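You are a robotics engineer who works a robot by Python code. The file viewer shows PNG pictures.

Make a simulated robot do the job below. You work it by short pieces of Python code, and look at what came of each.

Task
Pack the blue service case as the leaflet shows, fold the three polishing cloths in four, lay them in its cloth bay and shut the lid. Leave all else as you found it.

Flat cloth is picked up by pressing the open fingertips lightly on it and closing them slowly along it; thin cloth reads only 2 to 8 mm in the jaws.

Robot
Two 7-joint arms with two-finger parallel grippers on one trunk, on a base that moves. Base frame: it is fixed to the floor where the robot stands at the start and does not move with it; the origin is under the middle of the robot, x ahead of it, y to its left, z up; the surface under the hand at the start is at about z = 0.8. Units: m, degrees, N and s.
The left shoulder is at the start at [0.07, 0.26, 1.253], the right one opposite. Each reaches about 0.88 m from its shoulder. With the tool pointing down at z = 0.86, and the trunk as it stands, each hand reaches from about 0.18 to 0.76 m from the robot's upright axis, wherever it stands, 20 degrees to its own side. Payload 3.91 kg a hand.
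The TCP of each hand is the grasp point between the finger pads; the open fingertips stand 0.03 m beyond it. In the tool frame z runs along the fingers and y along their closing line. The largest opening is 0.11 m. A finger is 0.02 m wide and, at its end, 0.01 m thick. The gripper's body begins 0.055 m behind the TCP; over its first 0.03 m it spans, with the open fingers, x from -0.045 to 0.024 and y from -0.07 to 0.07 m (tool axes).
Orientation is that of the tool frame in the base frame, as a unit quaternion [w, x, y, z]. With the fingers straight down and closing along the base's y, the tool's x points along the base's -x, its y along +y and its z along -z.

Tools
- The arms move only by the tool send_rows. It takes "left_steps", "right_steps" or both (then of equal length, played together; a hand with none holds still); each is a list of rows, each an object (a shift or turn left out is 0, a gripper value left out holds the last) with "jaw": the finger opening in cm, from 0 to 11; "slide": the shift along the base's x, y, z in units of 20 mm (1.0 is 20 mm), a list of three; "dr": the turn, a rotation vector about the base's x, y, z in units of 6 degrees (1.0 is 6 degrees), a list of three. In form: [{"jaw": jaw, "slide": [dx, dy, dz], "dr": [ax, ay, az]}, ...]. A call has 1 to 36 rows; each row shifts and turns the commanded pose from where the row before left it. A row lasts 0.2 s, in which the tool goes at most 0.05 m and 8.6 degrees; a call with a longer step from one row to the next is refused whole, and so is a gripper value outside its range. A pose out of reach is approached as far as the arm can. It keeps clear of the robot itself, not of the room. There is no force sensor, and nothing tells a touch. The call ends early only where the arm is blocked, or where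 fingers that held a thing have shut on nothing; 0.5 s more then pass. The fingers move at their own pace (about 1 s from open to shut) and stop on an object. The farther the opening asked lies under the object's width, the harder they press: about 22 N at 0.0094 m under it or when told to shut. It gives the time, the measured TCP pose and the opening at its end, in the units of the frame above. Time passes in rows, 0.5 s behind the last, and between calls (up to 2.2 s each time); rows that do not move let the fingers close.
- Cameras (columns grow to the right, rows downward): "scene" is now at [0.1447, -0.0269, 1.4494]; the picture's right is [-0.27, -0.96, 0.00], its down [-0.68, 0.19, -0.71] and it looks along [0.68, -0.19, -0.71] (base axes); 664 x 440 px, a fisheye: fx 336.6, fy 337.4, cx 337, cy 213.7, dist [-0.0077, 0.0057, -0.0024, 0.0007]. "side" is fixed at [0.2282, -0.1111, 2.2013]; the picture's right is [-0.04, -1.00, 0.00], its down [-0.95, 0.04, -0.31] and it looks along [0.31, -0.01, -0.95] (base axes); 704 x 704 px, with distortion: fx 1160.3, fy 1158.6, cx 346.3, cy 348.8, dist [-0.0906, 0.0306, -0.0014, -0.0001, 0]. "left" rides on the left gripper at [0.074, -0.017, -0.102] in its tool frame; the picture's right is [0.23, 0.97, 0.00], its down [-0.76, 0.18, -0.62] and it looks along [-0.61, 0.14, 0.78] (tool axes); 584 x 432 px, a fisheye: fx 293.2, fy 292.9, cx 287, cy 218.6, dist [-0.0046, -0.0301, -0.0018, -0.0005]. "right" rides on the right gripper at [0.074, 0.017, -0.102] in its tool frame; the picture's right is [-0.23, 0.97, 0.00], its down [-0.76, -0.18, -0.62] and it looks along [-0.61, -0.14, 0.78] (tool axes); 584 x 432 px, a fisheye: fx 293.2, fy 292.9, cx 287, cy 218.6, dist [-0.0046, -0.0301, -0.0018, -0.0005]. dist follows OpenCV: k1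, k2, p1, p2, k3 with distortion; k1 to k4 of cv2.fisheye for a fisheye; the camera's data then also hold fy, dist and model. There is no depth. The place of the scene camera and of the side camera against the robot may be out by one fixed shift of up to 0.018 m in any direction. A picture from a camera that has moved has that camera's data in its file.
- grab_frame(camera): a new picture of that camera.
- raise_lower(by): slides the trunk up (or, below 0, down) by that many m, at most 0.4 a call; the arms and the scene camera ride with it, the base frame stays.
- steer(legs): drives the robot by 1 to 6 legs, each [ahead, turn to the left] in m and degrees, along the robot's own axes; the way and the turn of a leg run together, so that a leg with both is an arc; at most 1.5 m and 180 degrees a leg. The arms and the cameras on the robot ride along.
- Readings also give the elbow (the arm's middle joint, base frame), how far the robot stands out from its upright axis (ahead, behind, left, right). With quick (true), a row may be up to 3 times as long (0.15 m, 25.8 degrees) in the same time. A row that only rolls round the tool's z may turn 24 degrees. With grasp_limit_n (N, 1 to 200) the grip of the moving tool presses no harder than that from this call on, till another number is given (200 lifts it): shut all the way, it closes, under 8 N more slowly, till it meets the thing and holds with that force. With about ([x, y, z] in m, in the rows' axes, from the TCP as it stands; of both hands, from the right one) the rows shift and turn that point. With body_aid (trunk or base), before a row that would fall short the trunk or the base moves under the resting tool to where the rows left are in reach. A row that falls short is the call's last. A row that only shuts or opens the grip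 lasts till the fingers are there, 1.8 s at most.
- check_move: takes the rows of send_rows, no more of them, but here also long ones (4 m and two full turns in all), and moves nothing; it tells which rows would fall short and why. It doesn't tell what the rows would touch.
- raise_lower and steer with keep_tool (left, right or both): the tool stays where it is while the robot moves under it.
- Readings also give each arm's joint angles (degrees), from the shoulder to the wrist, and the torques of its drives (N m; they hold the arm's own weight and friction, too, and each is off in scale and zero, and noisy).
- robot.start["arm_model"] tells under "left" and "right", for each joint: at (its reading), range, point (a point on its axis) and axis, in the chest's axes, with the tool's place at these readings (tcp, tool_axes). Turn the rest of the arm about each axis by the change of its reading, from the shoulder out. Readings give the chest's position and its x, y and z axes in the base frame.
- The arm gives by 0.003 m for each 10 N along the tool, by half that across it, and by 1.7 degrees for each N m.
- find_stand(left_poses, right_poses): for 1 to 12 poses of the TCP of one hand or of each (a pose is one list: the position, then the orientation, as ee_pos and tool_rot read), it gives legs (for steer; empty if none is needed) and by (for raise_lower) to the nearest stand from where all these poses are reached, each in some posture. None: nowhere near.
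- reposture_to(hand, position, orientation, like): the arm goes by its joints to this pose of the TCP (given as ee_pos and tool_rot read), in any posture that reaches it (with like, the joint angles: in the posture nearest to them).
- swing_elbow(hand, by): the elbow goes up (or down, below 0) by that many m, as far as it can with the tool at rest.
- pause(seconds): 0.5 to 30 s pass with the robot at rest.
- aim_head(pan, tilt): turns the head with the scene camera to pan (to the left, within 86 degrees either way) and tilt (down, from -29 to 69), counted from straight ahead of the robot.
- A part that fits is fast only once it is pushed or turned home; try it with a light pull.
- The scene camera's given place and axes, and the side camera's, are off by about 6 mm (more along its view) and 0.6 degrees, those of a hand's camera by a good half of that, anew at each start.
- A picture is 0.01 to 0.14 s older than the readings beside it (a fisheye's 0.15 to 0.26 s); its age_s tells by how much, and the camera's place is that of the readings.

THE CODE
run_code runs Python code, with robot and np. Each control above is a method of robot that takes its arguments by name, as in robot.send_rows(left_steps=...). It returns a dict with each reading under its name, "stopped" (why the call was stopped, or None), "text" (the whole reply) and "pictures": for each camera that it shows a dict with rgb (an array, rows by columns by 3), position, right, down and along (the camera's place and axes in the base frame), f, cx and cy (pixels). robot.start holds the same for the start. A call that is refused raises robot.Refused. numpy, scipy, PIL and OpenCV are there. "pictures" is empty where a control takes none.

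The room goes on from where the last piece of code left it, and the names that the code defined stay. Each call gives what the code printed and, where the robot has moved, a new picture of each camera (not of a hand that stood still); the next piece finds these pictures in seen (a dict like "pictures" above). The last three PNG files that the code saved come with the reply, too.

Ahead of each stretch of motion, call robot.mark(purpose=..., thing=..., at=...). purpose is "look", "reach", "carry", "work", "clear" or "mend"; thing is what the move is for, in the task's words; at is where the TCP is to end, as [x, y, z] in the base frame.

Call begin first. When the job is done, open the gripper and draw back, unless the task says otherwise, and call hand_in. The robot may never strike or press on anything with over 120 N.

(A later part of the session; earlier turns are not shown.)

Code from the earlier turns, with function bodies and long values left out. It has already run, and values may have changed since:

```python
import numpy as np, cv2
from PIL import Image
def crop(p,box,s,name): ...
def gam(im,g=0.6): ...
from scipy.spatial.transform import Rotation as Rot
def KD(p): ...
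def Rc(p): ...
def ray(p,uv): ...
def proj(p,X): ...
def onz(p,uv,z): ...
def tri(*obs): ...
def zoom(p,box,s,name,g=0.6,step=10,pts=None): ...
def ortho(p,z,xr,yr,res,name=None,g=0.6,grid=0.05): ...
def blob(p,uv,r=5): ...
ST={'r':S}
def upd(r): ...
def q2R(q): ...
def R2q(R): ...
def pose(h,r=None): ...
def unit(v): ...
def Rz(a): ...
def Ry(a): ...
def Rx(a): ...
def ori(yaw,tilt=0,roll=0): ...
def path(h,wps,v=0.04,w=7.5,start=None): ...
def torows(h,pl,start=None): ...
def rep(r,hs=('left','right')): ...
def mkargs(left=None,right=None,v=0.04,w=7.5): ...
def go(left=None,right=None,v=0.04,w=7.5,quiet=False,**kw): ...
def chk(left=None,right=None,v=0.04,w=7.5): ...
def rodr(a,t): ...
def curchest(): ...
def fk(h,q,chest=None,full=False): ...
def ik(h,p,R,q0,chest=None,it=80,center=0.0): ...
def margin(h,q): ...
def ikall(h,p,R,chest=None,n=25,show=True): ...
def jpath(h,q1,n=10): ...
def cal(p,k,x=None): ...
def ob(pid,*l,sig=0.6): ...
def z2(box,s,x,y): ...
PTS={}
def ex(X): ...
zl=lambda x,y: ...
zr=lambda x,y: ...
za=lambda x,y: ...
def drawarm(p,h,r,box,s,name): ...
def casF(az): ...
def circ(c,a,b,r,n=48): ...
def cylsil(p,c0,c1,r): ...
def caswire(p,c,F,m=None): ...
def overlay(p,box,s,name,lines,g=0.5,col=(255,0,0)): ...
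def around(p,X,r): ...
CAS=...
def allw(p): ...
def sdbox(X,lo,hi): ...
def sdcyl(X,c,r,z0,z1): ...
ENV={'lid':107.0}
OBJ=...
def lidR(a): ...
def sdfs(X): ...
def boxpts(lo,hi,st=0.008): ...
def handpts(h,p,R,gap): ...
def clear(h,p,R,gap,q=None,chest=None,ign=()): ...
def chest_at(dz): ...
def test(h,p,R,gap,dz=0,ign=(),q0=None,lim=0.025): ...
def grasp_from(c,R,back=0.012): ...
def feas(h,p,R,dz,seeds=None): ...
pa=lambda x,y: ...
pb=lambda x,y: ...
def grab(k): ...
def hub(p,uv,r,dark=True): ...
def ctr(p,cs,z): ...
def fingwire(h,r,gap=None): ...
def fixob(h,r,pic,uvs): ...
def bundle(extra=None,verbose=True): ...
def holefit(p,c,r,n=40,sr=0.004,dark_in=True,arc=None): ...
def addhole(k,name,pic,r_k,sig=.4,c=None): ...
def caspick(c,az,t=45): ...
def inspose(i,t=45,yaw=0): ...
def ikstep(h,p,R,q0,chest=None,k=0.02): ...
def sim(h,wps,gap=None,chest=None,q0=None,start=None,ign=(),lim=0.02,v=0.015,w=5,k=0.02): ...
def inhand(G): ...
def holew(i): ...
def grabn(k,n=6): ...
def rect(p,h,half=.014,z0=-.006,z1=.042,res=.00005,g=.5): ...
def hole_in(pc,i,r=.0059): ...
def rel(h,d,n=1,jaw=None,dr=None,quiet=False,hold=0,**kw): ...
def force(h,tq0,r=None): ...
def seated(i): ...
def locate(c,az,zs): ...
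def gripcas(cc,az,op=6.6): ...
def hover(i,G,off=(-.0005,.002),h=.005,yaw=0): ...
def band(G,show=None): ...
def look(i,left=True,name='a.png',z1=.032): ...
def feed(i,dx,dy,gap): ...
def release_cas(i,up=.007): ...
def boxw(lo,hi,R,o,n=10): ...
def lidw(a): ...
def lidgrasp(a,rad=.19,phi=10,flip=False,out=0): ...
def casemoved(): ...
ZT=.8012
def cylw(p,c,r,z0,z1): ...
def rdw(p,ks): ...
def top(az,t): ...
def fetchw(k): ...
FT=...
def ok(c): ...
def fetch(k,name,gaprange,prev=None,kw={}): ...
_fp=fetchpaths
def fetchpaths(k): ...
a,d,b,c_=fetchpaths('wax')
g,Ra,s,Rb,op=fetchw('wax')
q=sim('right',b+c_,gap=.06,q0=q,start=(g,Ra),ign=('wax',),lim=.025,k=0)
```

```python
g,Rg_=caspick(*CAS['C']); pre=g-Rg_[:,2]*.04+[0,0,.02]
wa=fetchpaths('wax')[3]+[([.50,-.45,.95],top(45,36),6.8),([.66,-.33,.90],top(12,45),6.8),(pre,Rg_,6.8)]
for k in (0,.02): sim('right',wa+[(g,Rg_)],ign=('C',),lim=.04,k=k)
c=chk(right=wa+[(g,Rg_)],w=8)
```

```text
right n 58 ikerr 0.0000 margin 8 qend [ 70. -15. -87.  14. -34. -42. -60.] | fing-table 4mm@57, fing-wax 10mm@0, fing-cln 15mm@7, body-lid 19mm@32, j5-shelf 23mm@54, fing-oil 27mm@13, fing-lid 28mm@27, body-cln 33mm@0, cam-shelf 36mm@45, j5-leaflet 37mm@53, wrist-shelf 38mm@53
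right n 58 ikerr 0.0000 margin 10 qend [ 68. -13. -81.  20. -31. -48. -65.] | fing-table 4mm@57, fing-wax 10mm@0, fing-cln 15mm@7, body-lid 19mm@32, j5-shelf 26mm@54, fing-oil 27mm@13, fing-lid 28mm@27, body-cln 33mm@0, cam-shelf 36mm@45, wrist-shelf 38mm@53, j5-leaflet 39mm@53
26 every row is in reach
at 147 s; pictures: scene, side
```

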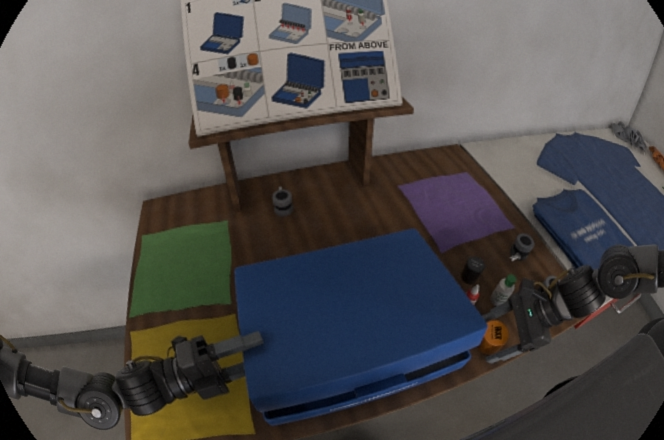

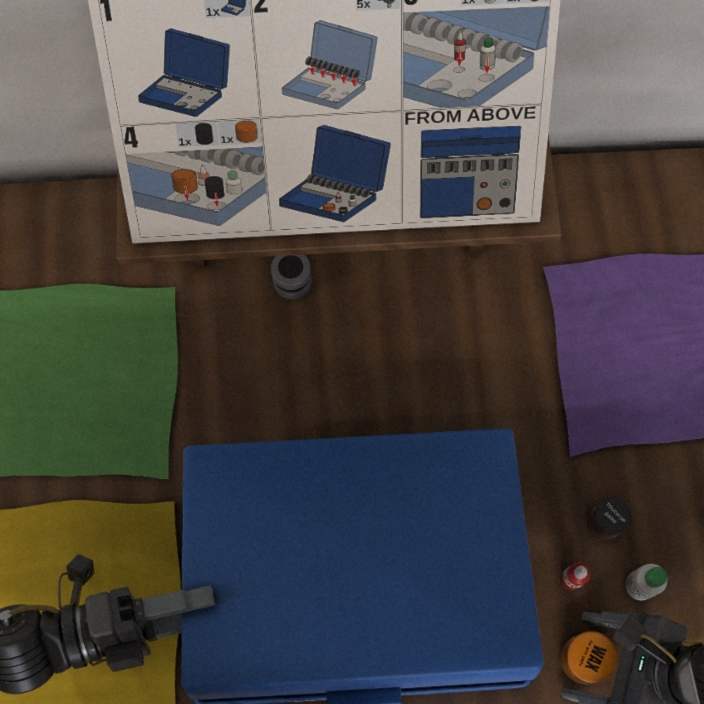

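```python
wa=[(fetchw('wax')[2]-fetchw('wax')[3][:,2]*.055+[0,0,.05],None,None,.03),([.50,-.45,.965],top(45,36),6.8),([.67,-.34,.905],top(12,45),6.8),(pre,Rg_,6.8)]
robot.mark(purpose='reach',thing='caster 3 of 5',at=g.tolist())
r=go(right=wa,w=8,grasp_limit_n=200)
cC,pic=locate(*CAS['C'],ZT)
```

```text
right [ 0.7465 -0.0501  0.8823] z [ 0.657 -0.264 -0.707] y [-0.372 -0.928  0.001] gap 0.0677 q [74.0, -6.8, -85.1, 39.4, -52.8, -54.1, -41.5] elbow [0.428, -0.185, 1.123]
t 152.8 chest [0.0003, 0.0005, 1.2227]
hub (array([ 0.7829, -0.0646,  0.849 ]), np.float64(0.01598066493985971), np.float64(6.787144949612148e-05)) shift [ 0.0026 -0.    ]
at 153 s; pictures: scene, right, side, a.png
```

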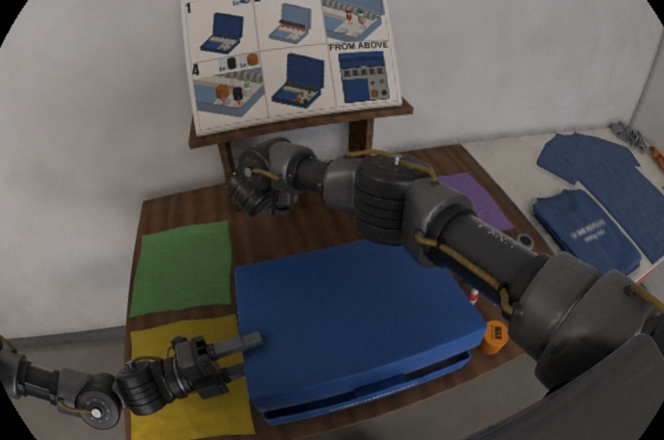

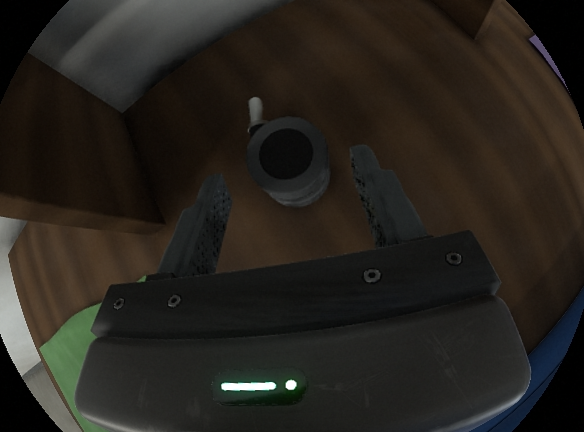

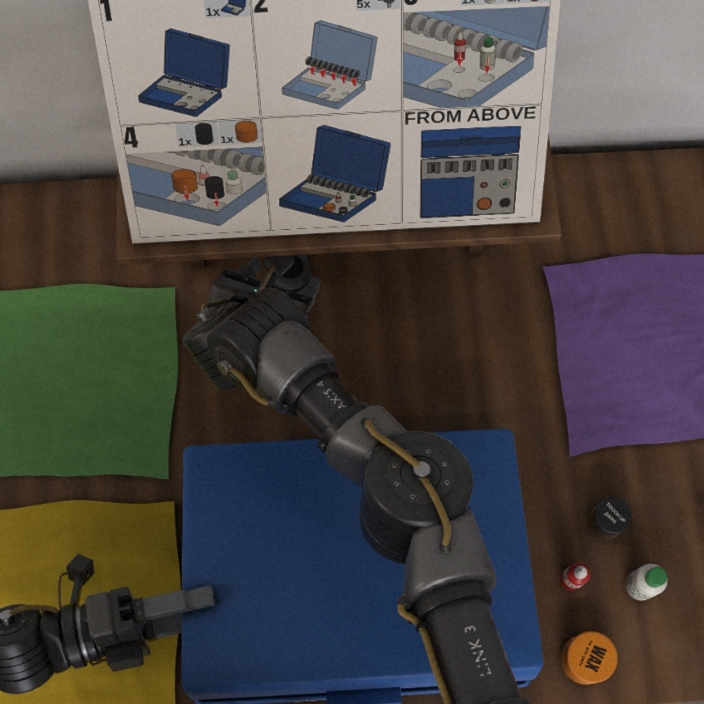

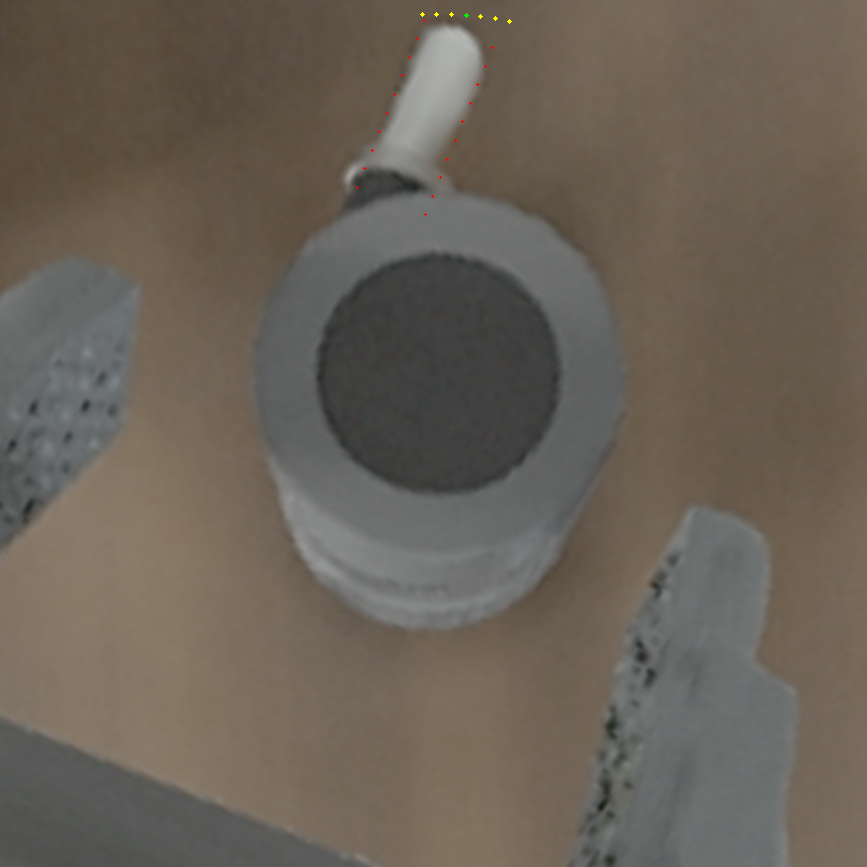

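```python
G2,g,Rg_=gripcas(cC,-21.7,6.8); OBJ.pop('C')
ph,Rh=hover(2,G2,off=(0,.002))
def slerp(Ra,Rb,f): return Rot.from_rotvec(Rot.from_matrix(Rb@Ra.T).as_rotvec()*f).as_matrix()@Ra
wb=[(g+[-.025,0,.04],Rg_,None,.025),([.70,-.25,.895],slerp(Rg_,Rh,.15)),([.62,-.40,.94],slerp(Rg_,Rh,.5)),([.47,-.40,.985],Rh)]
for k in (0,.02): sim('right',wb,lim=.04,k=k)
c=chk(right=wb,w=8)
if ok(c) and .046<ST['r']['right_finger_gap']<.052:
    robot.mark(purpose='carry',thing='caster 3 of 5',at=[.47,-.40,.985])
    r=go(right=wb,w=8)
    p,R=pose('right'); print('lid sweep clearance',min(min(v for kk,v in clear('right',p,R,.05,np.array(r['right_joint angles'])).items() if kk[1]=='lid') for a_ in range(11,107,8) if not ENV.update(lid=a_))); ENV['lid']=11
```

```text
right [ 0.7749 -0.062   0.8335] z [ 0.655 -0.266 -0.708] y [-0.373 -0.928  0.003] gap 0.0493 q [69.5, -16.2, -84.8, 11.3, -31.4, -41.9, -64.3] elbow [0.403, -0.125, 1.101]
t 154.5 chest [0.0003, 0.0002, 1.2228]
right n 39 ikerr 0.0000 margin 0 qend [ 68.  68. -64.  91. -79.  34.  24.] | j5-shelf 22mm@4, fing-table 24mm@0, cam-shelf 29mm@18, j5-leaflet 32mm@5, wrist-shelf 36mm@9
right n 39 ikerr 0.0000 margin 5 qend [ 82.  70. -85.  93. -69.  39.  27.] | j5-shelf 21mm@4, fing-table 24mm@0, cam-shelf 29mm@18, j5-leaflet 32mm@5, wrist-shelf 36mm@9
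19 every row is in reach
right [ 0.4702 -0.4004  0.9851] z [-0.014  0.71  -0.704] y [-1.    -0.019  0.001] gap 0.0493 q [81.5, 70.5, -84.6, 92.7, -68.6, 38.7, 27.2] elbow [0.224, -0.607, 1.204]
t 158.9 chest [0.0005, -0.0001, 1.2244]
lid sweep clearance 0.0527865028057635
at 159 s; pictures: scene, right, side
```

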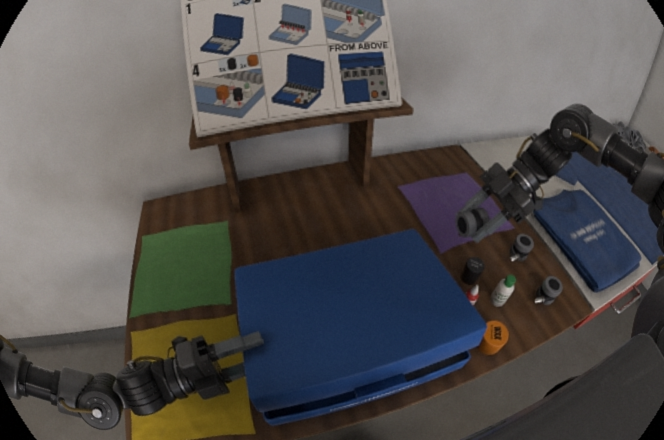

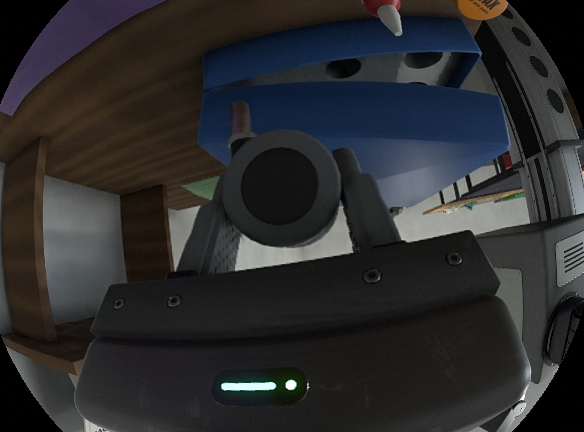

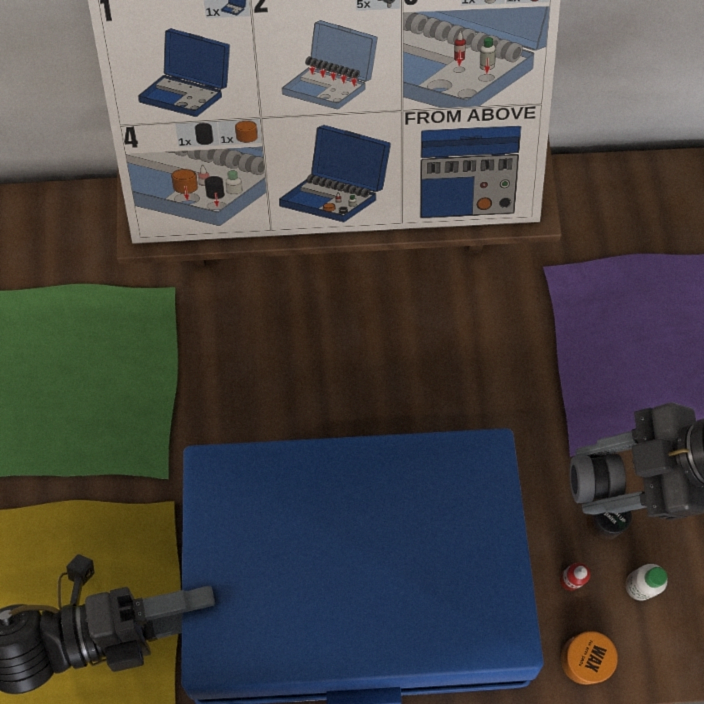

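```python
robot.mark(purpose='work',thing='lid, opened again',at=lidgrasp(105)[0].tolist())
r=upd(robot.raise_lower(by=0.15,keep_tool='both')); rep(r)
arc=[lidgrasp(a) for a in [15]+list(np.linspace(22,97,11))+[102,105]]
c=chk(left=arc,w=8)
if ok(c):
    r=go(left=arc+[(None,None,8.0)],w=8); ENV['lid']=106
    pp,Rl=lidgrasp(105,out=.06)
    wl=[(pp,Rl,None,.03),([.50,.17,.99],slerp(Rl,ori(-70,50),.5)),([.40,.14,.94],ori(-70,50))]
    sim('left',wl)
    if ok(chk(left=wl,w=8)):
        robot.mark(purpose='clear',thing='lid',at=[.40,.14,.94]); r=go(left=wl,w=8)
    casemoved()
```

```text
left [0.355  0.0537 0.9113] z [ 0.187 -0.982 -0.038] y [ 0.191 -0.001  0.982] gap 0.0551 q [44.7, 34.2, -124.3, 92.0, 40.5, 23.3, -32.4] elbow [0.288, 0.451, 1.125]
right [ 0.4699 -0.3997  0.9837] z [-0.013  0.709 -0.705] y [-1.    -0.018  0.   ] gap 0.0493 q [66.7, 63.7, -92.2, 80.9, -52.4, 37.0, 18.6] elbow [0.249, -0.586, 1.292]
t 161.6 chest [0.0004, -0.0002, 1.3702]
14 every row is in reach
left [0.6108 0.0582 1.0301] z [-0.03  -0.985 -0.17 ] y [ 0.965  0.016 -0.26 ] gap 0.0799 q [65.1, 25.1, -100.5, 59.8, 0.3, 52.4, 76.2] elbow [0.39, 0.393, 1.218]
t 165.2 chest [0.0005, -0.0004, 1.3728]
left n 19 ikerr 0.0000 margin 27 qend [  56.   51. -107.  117.   -7.  -15.   53.] | fing-lid 10mm@0
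9 every row is in reach
left [0.3997 0.1406 0.9404] z [ 0.26  -0.718 -0.645] y [ 0.94   0.341 -0.   ] gap 0.0799 q [64.0, 49.0, -119.4, 116.6, 1.0, -14.9, 55.6] elbow [0.305, 0.528, 1.242]
t 167.6 chest [0.0006, -0.0004, 1.3737]
pWax [-0.  0.] pPnt [ 0.1 -0. ] pCln [ 0. -0.]
at 168 s; pictures: scene, left, side
```

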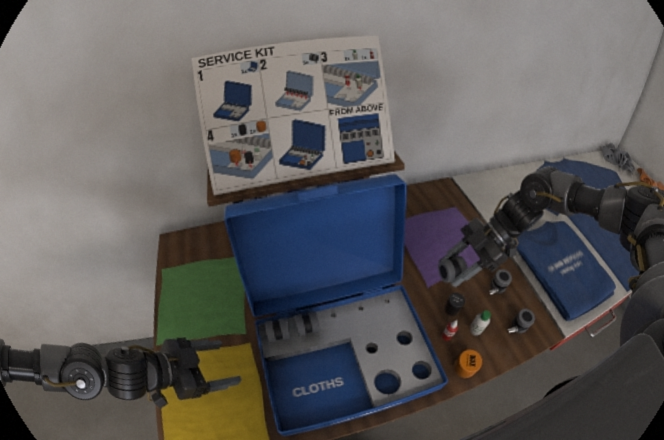

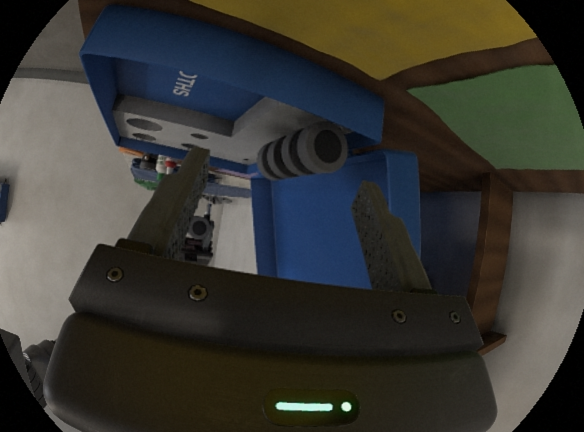

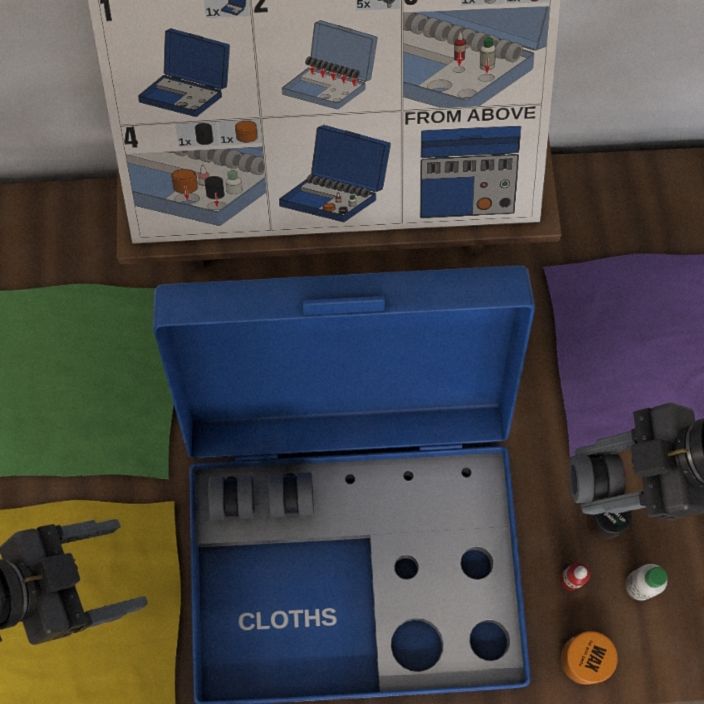

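```python
P11=dict(seen)
def tohover(i,G,via,off=(0,.002)):
    ph,Rh=hover(i,G,off=off)
    w=via(Rh)+[(ph+[-.004,-.004,.024],Rh),(ph,Rh,None,.012)]
    sim('right',w+[(ph-[0,0,.026],Rh)],gap=.05)
    if ok(chk(right=w,w=8.3)):
        robot.mark(purpose='carry',thing='caster %d of 5'%(i+1),at=(ph-[0,0,.026]).tolist())
        r=go(right=w,w=8.3); tip=band(G,'b.png'); print('tip-hole',tip-PTS['h%d'%i]); look(i,left=False)
def look(i,left=False,name='a.png',z1=.032):
    pc=cal(grabn('right',4),'right'); i1,lat=rect(pc,PTS['h%d'%i],z1=z1,z0=-.012); print('lat',lat[:2]); Image.fromarray(i1).save(name)
tohover(2,G2,lambda Rh:[([.475,-.22,.955],Rh)])
```

```text
right n 24 ikerr 0.0000 margin 33 qend [ 53.  35. -88.  79. -38.  12.  33.] | fing-rim 4mm@23, fing-lid 10mm@23, fing-insert 13mm@23
11 every row is in reach
right [ 0.4921 -0.1348  0.8971] z [-0.013  0.709 -0.705] y [-1.    -0.018  0.   ] gap 0.0493 q [55.0, 37.1, -87.9, 84.0, -38.8, 11.2, 36.6] elbow [0.333, -0.463, 1.19]
t 170.3 chest [0.0002, -0.0001, 1.373]
band -9.4 7.2 tip y by overhead -0.125
tip-hole [-0.      0.003   0.0052]
lat [ 0.9687 -0.2482]
at 170 s; pictures: scene, right, side, b.png, a.png
```

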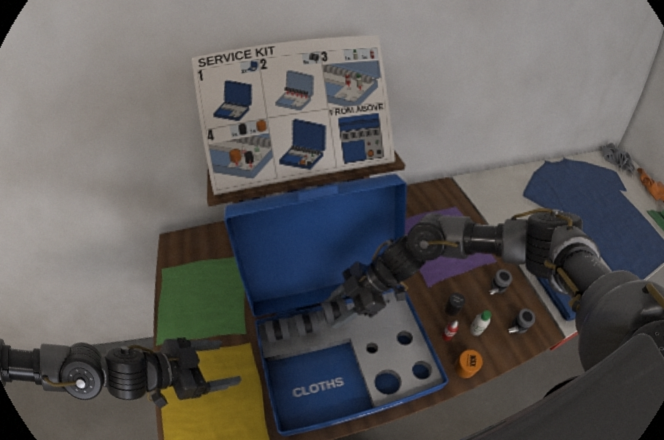

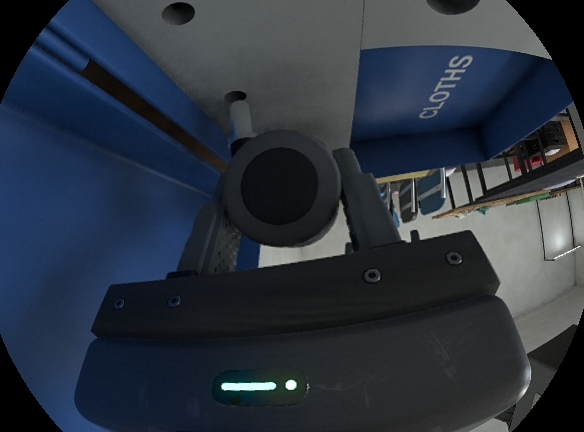

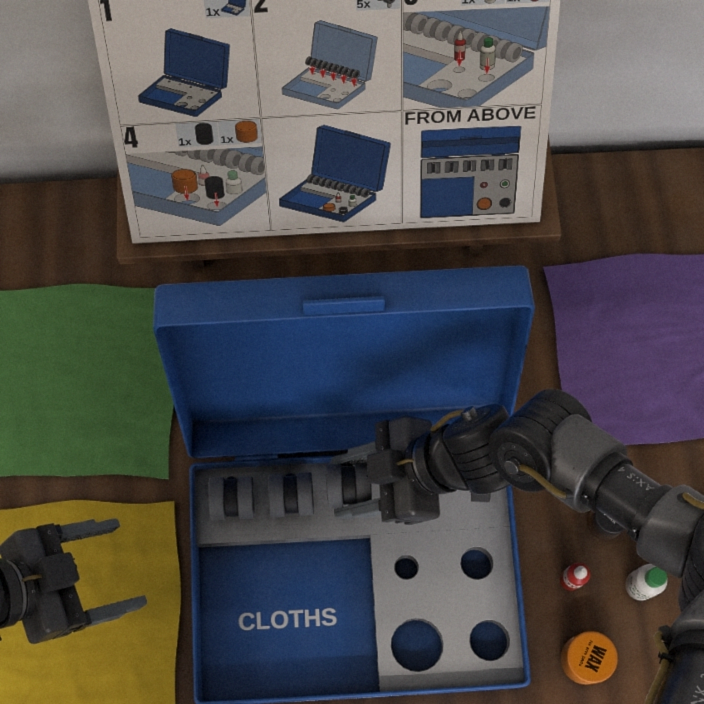

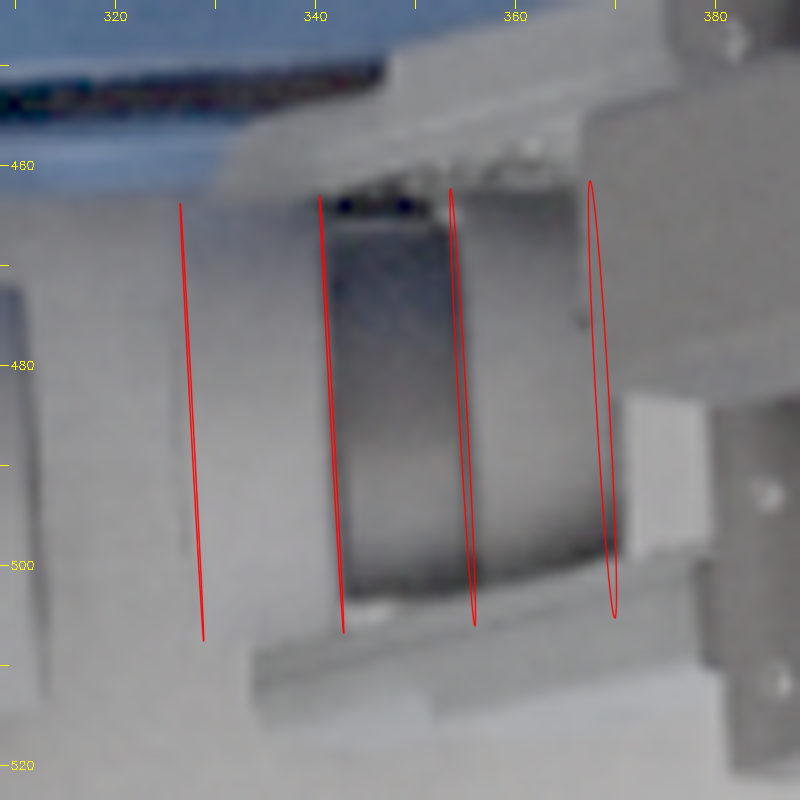

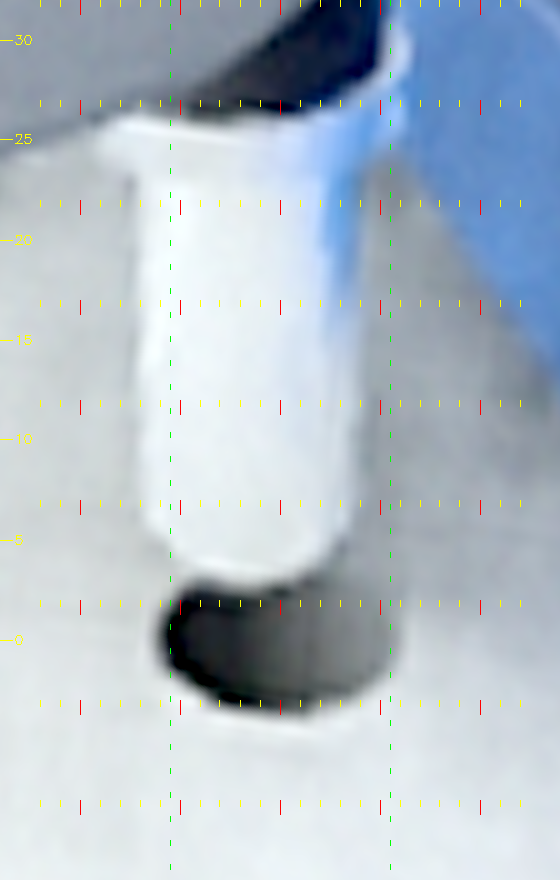

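```python
def feed(i,dx,dy,G):
    robot.mark(purpose='work',thing='caster %d of 5 into its hole'%(i+1),at=(pose('right')[0]+[dx,dy,-.026]).tolist())
    z0=pose('right')[0][2]; d0=0
    if abs(dy)>.0015:
        rel('right',[dx,dy,-.002],1,quiet=True); e=band(G)[1]-PTS['h%d'%i][1]; print('y err',e); dx,dy=0,-e; d0=.002
        if abs(e)>.0025: look(i); return
    pb=pose('right')[0]; tq=np.array(ST['r']['right_joint torques']); d1=.016-d0
    rows=[{'slide':[dx/.02,dy/.02,-.001/.02]}]+[{'slide':[0,0,-(d1-.001)/4/.02]}]*4
    r=upd(robot.send_rows(right_steps=rows)); d=pose('right')[0]-pb; F=force('right',tq); print('in',d,F,r['stopped'])
    good=False
    if d[2]<-d1+.002 and F[2]>-4.5:
        r=rel('right',[0,0,-.014],3,quiet=True); print('seat',pose('right')[0][2]-z0,force('right',tq),pose('right')[0]); good=True
    Rn=grabn('right',3); zoom(Rn,(120,20,400,260),4,'b.png',g=.45); return good
feed(2,.0008,-.003,G2)
```

```text
band -8.9 7.5 tip y by overhead -0.1284
y err -0.0003997810622667075
in [-0.0002  0.0005 -0.0139] [-1.  -1.1  0.4] None
seat -0.024900000000000033 [-0.4 -0.9 -8.1] [ 0.4927 -0.1369  0.8722]
at 173 s; pictures: scene, right, side, b.png
```

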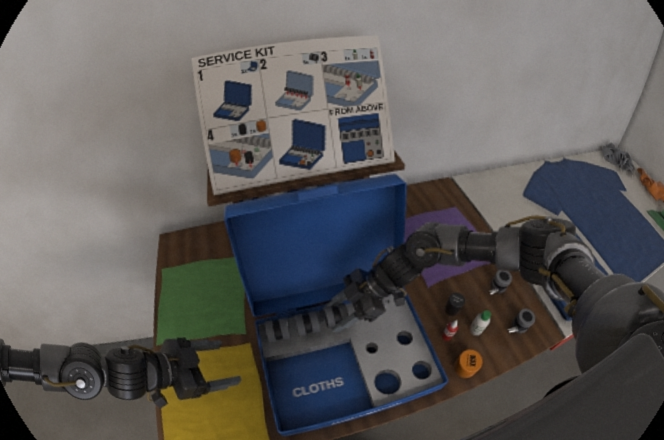

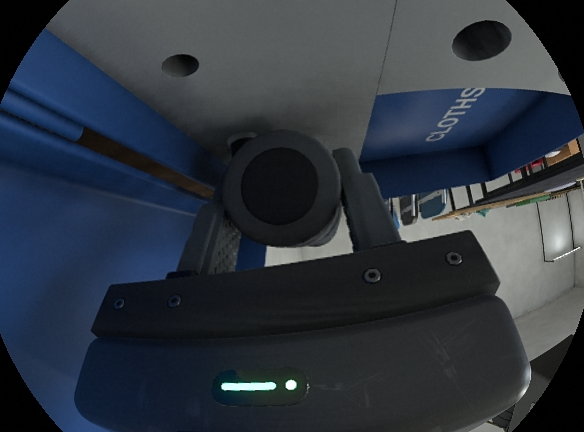

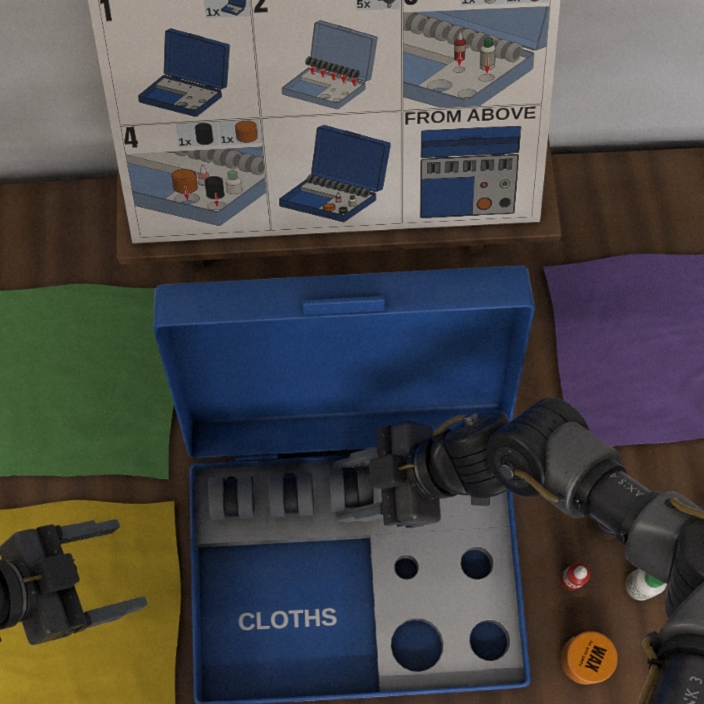

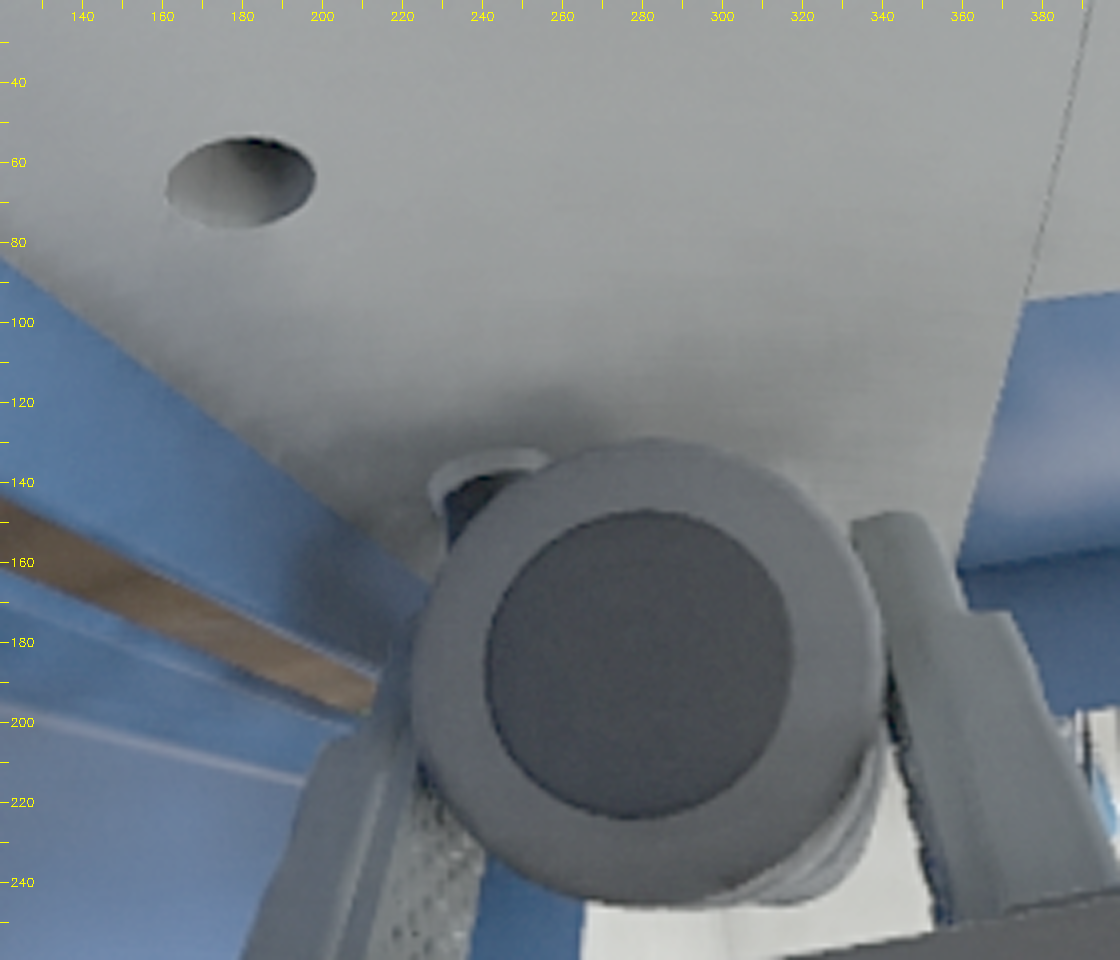

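```python
C11=cal(P11['scene'],'scene')
for k,az in (('E',94),('D',79)):
    c=holefit(C11,[*OBJ[k][0],ZT+.0478],.016,sr=.007); CAS[k]=(c[0]-[0,0,.0238],az); print(k,c)
def goto_cas(k,wb,i):
    g,Rg_=caspick(*CAS[k]); 
    w=[wb,([.43,-.33,.975],ori(135,25),7.0),([(.43+g[0])/2,-.50,.97],top(35,25),7.0),(g-Rg_[:,2]*.04+[0,0,.02],Rg_,7.0)]
    sim('right',w+[(g,Rg_)],ign=(k,))
    if ok(chk(right=w+[(g,Rg_)],w=8.3)):
        robot.mark(purpose='reach',thing='caster %d of 5'%(i+1),at=g.tolist()); r=go(right=w,w=8.3)
        return locate(*CAS[k],ZT)[0]
wb=release_cas(2,.004)
cE=goto_cas('E',wb,3)
```

```text
E (array([ 0.4692, -0.6043,  0.849 ]), np.float64(0.01496220378724162), np.float64(0.0001767606087539949))
D (array([ 0.3339, -0.5986,  0.849 ]), np.float64(0.015279104315162433), np.float64(0.00023436587030171725))
right n 52 ikerr 0.0588 margin 6 qend [  46.   44. -122.    8.   -0.   88. -150.] | fing-c2 -2mm@0, fing-table 4mm@51, fing-rim 6mm@0, fing-lid 10mm@0
31 right hand would fall short: row 28, 29, 31 (row 28: the arm is stretched; short by 0.016 m and 6.0 degrees; the last pose is in reach with the trunk moved by -0.15 m; with body_aid the robot looks for a place from which the rows are in reach)
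at 174 s; pictures: scene, right, side
```

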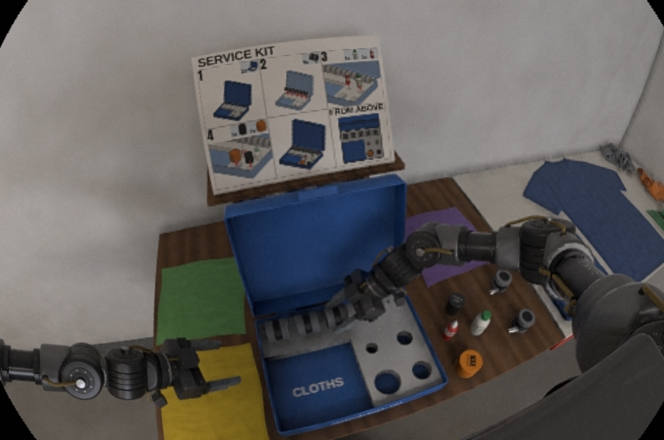

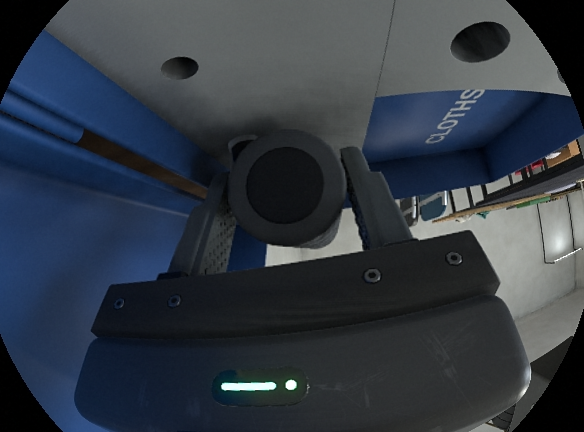

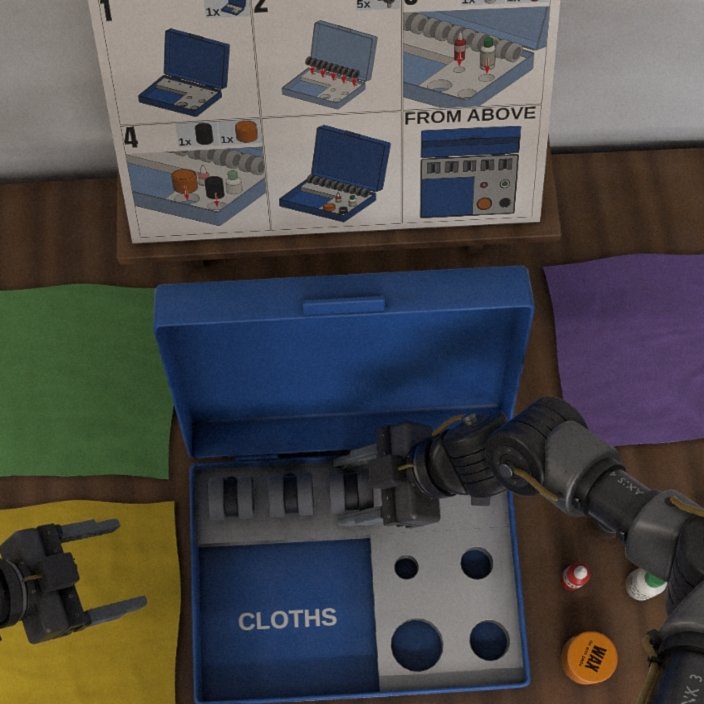

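```python
for dz in (-.12,-.16,-.2):
    print(dz)
    for k in ('E','D'): test('right',*caspick(*CAS[k]),.07,dz,ign=(k,),q0=[70,70,-100,60,-40,50,-150],lim=.015)
    for i in (3,4): test('right',*inspose(i),.05,dz,lim=.015)
    print('left',feas('left',*pose('left'),dz))
```

```text
-0.12
right [ 0.47  -0.613  0.834] err 0.008 [  62.   51. -134.   18.    1.   93. -146.] m 13 | fing-table 4
right [ 0.332 -0.607  0.834] err 0.000 [  72.   79. -125.   66.  -30.   60. -167.] m 5 | fing-table 4
right [ 0.494 -0.207  0.87 ] err 0.000 [ 61.  49. -81.  95. -49.  15.  40.] m 35 | fing-rim 3, fing-lid 10, fing-insert 12
right [ 0.495 -0.277  0.87 ] err 0.000 [ 62.  55. -83.  90. -50.  23.  33.] m 34 | fing-rim 3, body-lid 6, fing-lid 10, fing-insert 12
left 11.464095136537225
-0.16
right [ 0.47  -0.613  0.834] err 0.000 [  63.   53. -131.   17.   28.   98. -119.] m 15 | fing-table 4
right [ 0.332 -0.607  0.834] err 0.000 [  91.   82. -137.   70.  -39.   59. -171.] m 1 | fing-table 4
right [ 0.494 -0.207  0.87 ] err 0.000 [ 66.  51. -82. 100. -50.  16.  45.] m 34 | fing-rim 3, fing-lid 10, fing-insert 12
right [ 0.495 -0.277  0.87 ] err 0.000 [ 67.  57. -84.  95. -52.  24.  37.] m 32 | fing-rim 3, body-lid 6, fing-lid 10, fing-insert 12
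left 7.257555073649684
-0.2
right [ 0.47  -0.613  0.834] err 0.009 [  81.   53. -146.   30.  -31.   92. -171.] m 1 | fing-table 4
right [ 0.332 -0.607  0.834] err 0.015 [ 107.   84. -146.   74.  -47.   57. -171.] m 1 | fing-table 4
right [ 0.494 -0.207  0.87 ] err 0.000 [ 71.  53. -83. 104. -51.  17.  50.] m 33 | fing-rim 3, fing-lid 10, fing-insert 12
right [ 0.495 -0.277  0.87 ] err 0.000 [ 73.  59. -85.  99. -53.  25.  42.] m 31 | fing-rim 3, body-lid 6, fing-lid 10, fing-insert 12
left 3.8139696724714724
at 174 s; pictures: none, as the robot has not moved
```

```python
for dz in (-.15,):
    ch=chest_at(dz)
    for k in ('E','D'):
        print(dz,k); ikall('right',*caspick(*CAS[k]),ch,n=25)
    st=(np.array([.44,-.30,.97]),ori(125,28)); q,e=ik('right',*st,[70,60,-90,105,-50,10,10],ch,center=.1); print(q,e)
    for k in ('E','D'):
        g,Rg_=caspick(*CAS[k])
        w=[([(.43+g[0])/2,-.50,.965],top(35,25),7.0),(g-Rg_[:,2]*.03+[0,0,.025],Rg_,7.0),(g,Rg_)]
        for kk in (0,.02,.06): sim('right',w,chest=ch,q0=q,start=st,ign=(k,),k=kk)
```

```text
-0.15 E
   [  62.   52. -132.   16.   21.   97. -126.] margin 14 elbow [ 0.28 -0.54  1.09]
   [  52.   43.   62.   10.  -23. -113.   55.] margin 2 elbow [ 0.28 -0.54  1.07]
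-0.15 D
   [ 38.  77. -64.  57. -75.  49. 163.] margin 9 elbow [ 0.15 -0.62  1.14]
   [  84.   82. -131.   69.  -38.   59. -171.] margin 1 elbow [ 0.15 -0.63  1.19]
[ 100.2604   53.1094 -108.276   107.4039  -68.7079   29.2671   21.4268] 3.447640999233221e-08
right n 38 ikerr 0.0002 margin 0 qend [  68.   48. -140.   15.  -22.   97. -165.] | fing-table 4mm@37
right n 38 ikerr 0.0002 margin 0 qend [  71.   52. -140.   24.   -8.   92. -152.] | fing-table 4mm@37
right n 38 ikerr 0.0002 margin 0 qend [  68.   54. -138.   23.   11.   93. -136.] | fing-table 4mm@37
right n 36 ikerr 0.0174 margin 0 qend [  93.   81. -144.   70.  -30.   60. -166.] | fing-table 4mm@35
right n 36 ikerr 0.0174 margin 0 qend [  90.   81. -139.   70.  -34.   60. -168.] | fing-table 4mm@35
right n 36 ikerr 0.0174 margin 0 qend [  85.   82. -132.   69.  -37.   59. -170.] | fing-table 4mm@35
at 174 s; pictures: none, as the robot has not moved
```

```python
g,Rg_=caspick(*CAS['D'])
w=[wb,([.42,-.33,.975],ori(135,25),7.0),([.37,-.52,.96],top(35,28),7.0),(g-Rg_[:,2]*.035+[0,0,.02],Rg_,7.0)]
for kk in (0,.02): sim('right',w+[(g,Rg_)],ign=('D',),k=kk)
c=chk(right=w+[(g,Rg_)],w=8.3)
```

```text
right n 49 ikerr 0.0000 margin 16 qend [  39.   62. -112.   38.    3.   70. -148.] | fing-c2 -2mm@0, fing-table 4mm@48, fing-rim 6mm@0, fing-lid 10mm@0
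right n 49 ikerr 0.0000 margin 16 qend [  39.   62. -112.   38.    3.   70. -149.] | fing-c2 -2mm@0, fing-table 4mm@48, fing-rim 6mm@0, fing-lid 10mm@0
29 every row is in reach
at 174 s; pictures: scene, side
```

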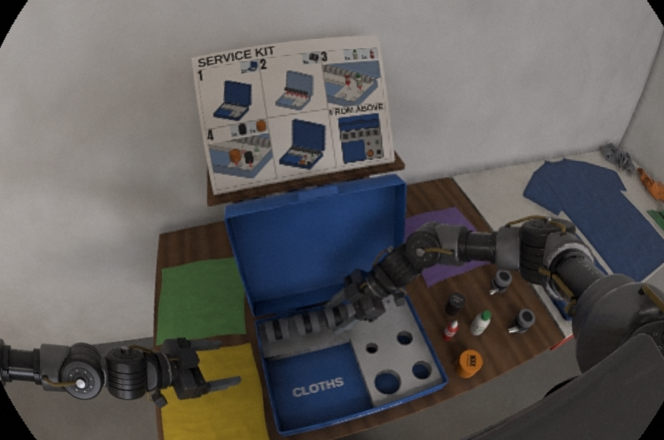

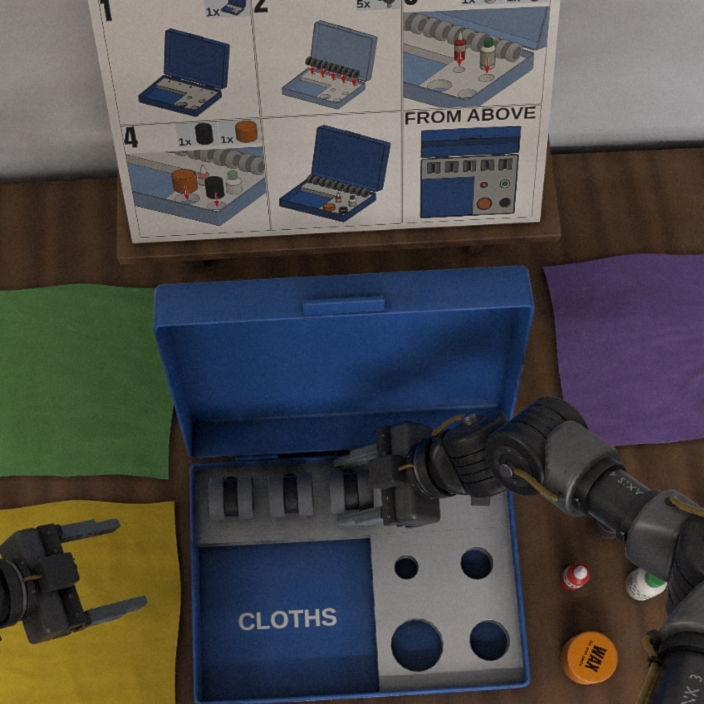

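```python
robot.mark(purpose='reach',thing='caster 4 of 5',at=g.tolist()); r=go(right=w,w=8.3)
cD,pic=locate(*CAS['D'],ZT)
```

```text
right [ 0.3262 -0.6302  0.879 ] z [ 0.134  0.695 -0.706] y [ 0.981 -0.193 -0.004] gap 0.0702 q [47.8, 68.6, -120.3, 45.3, 4.1, 70.6, -147.0] elbow [0.18, -0.603, 1.251]
t 180.4 chest [-0.0002, -0.0001, 1.3725]
hub (array([ 0.3329, -0.5988,  0.849 ]), np.float64(0.016035678967975735), np.float64(7.02383437819424e-05)) shift [-0.0009 -0.0002]
at 180 s; pictures: scene, right, side, a.png
```

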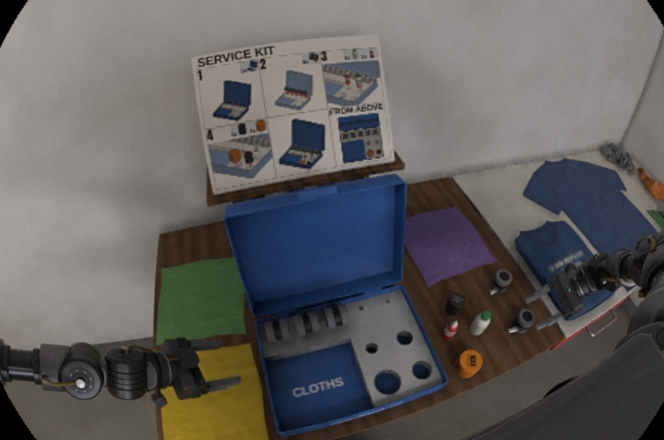

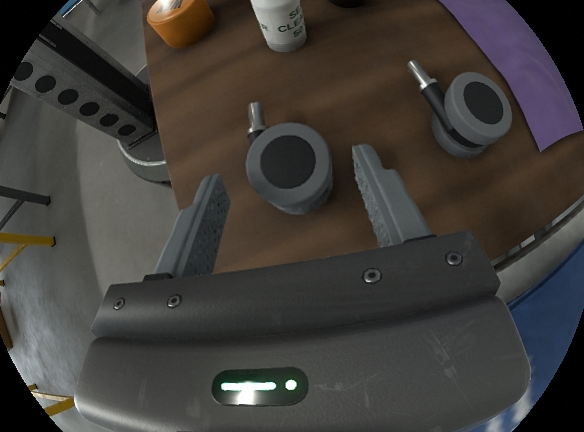

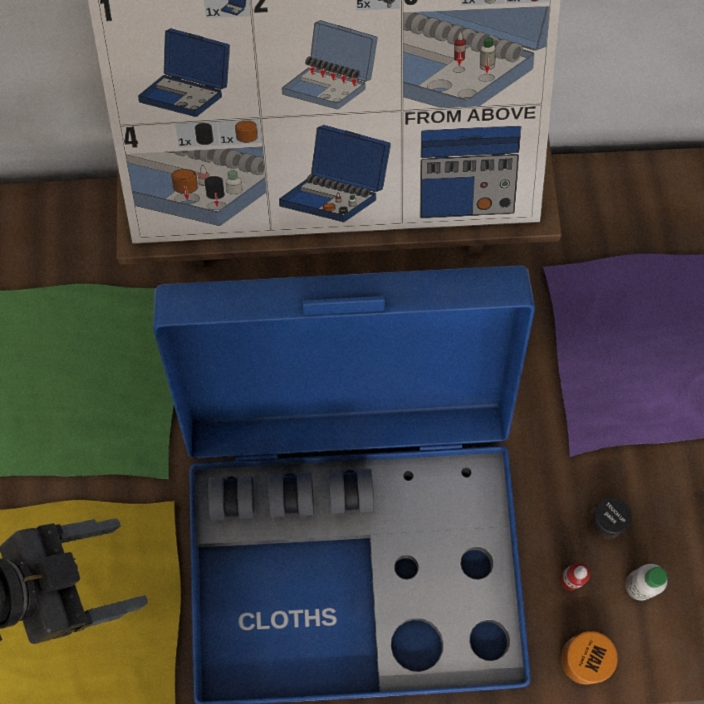

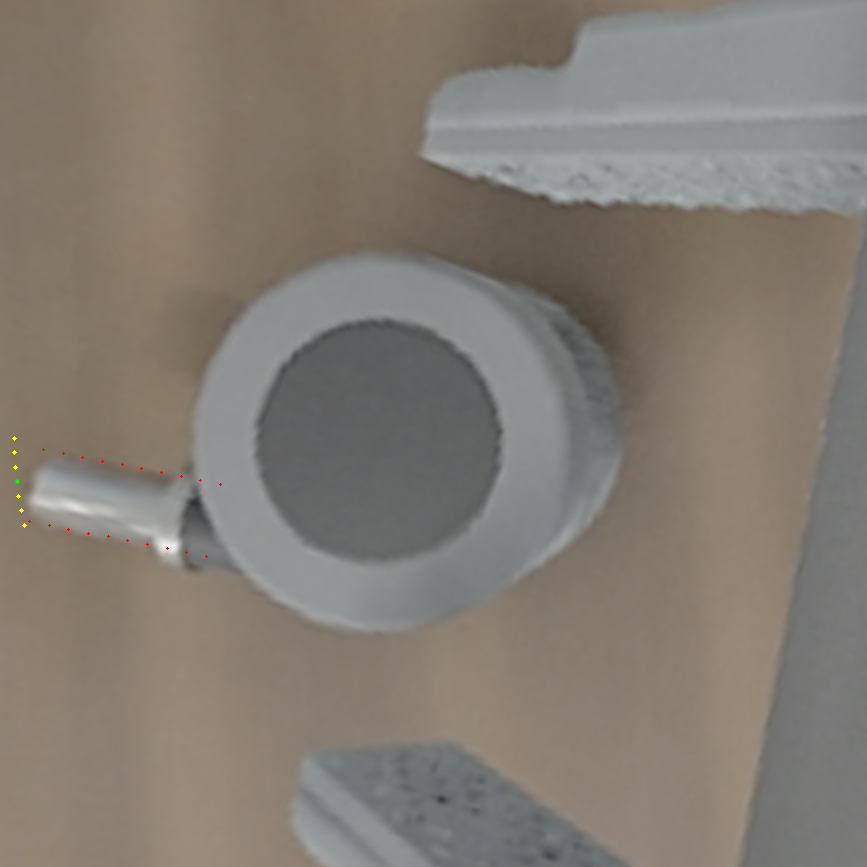

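```python
G3,g,Rg_=gripcas(cD,79.7,7.0); OBJ.pop('D')
if .046<ST['r']['right_finger_gap']<.052:
    tohover(3,G3,lambda Rh:[(g+[0,0,.05],Rg_,None,.025),([.37,-.53,.975],top(40,30)),([.44,-.35,.98],ori(135,27)),([.48,-.25,.955],Rh)],off=(.001,.001))
```

```text
right [ 0.3326 -0.6074  0.8333] z [ 0.126  0.69  -0.712] y [ 0.984 -0.181 -0.001] gap 0.0493 q [39.8, 62.1, -114.5, 38.6, 5.9, 69.8, -146.5] elbow [0.19, -0.581, 1.209]
t 182.1 chest [0.0002, -0.0003, 1.3725]
right n 51 ikerr 0.0000 margin 12 qend [ 53.  41. -88.  77. -39.  20.  28.] | fing-rim 3mm@50, fing-lid 10mm@50, fing-insert 13mm@50, body-lid 16mm@50
32 every row is in reach
right [ 0.4927 -0.2048  0.8971] z [-0.012  0.71  -0.704] y [-1.    -0.018 -0.001] gap 0.0493 q [55.6, 43.6, -88.8, 82.2, -39.4, 18.2, 31.7] elbow [0.314, -0.499, 1.2069]
t 189.0 chest [0.0003, 0.0001, 1.373]
band -8.8 7.6 tip y by overhead -0.1959
tip-hole [0.     0.0019 0.005 ]
lat [ 0.9673 -0.2535]
at 189 s; pictures: scene, right, side, b.png, a.png
```

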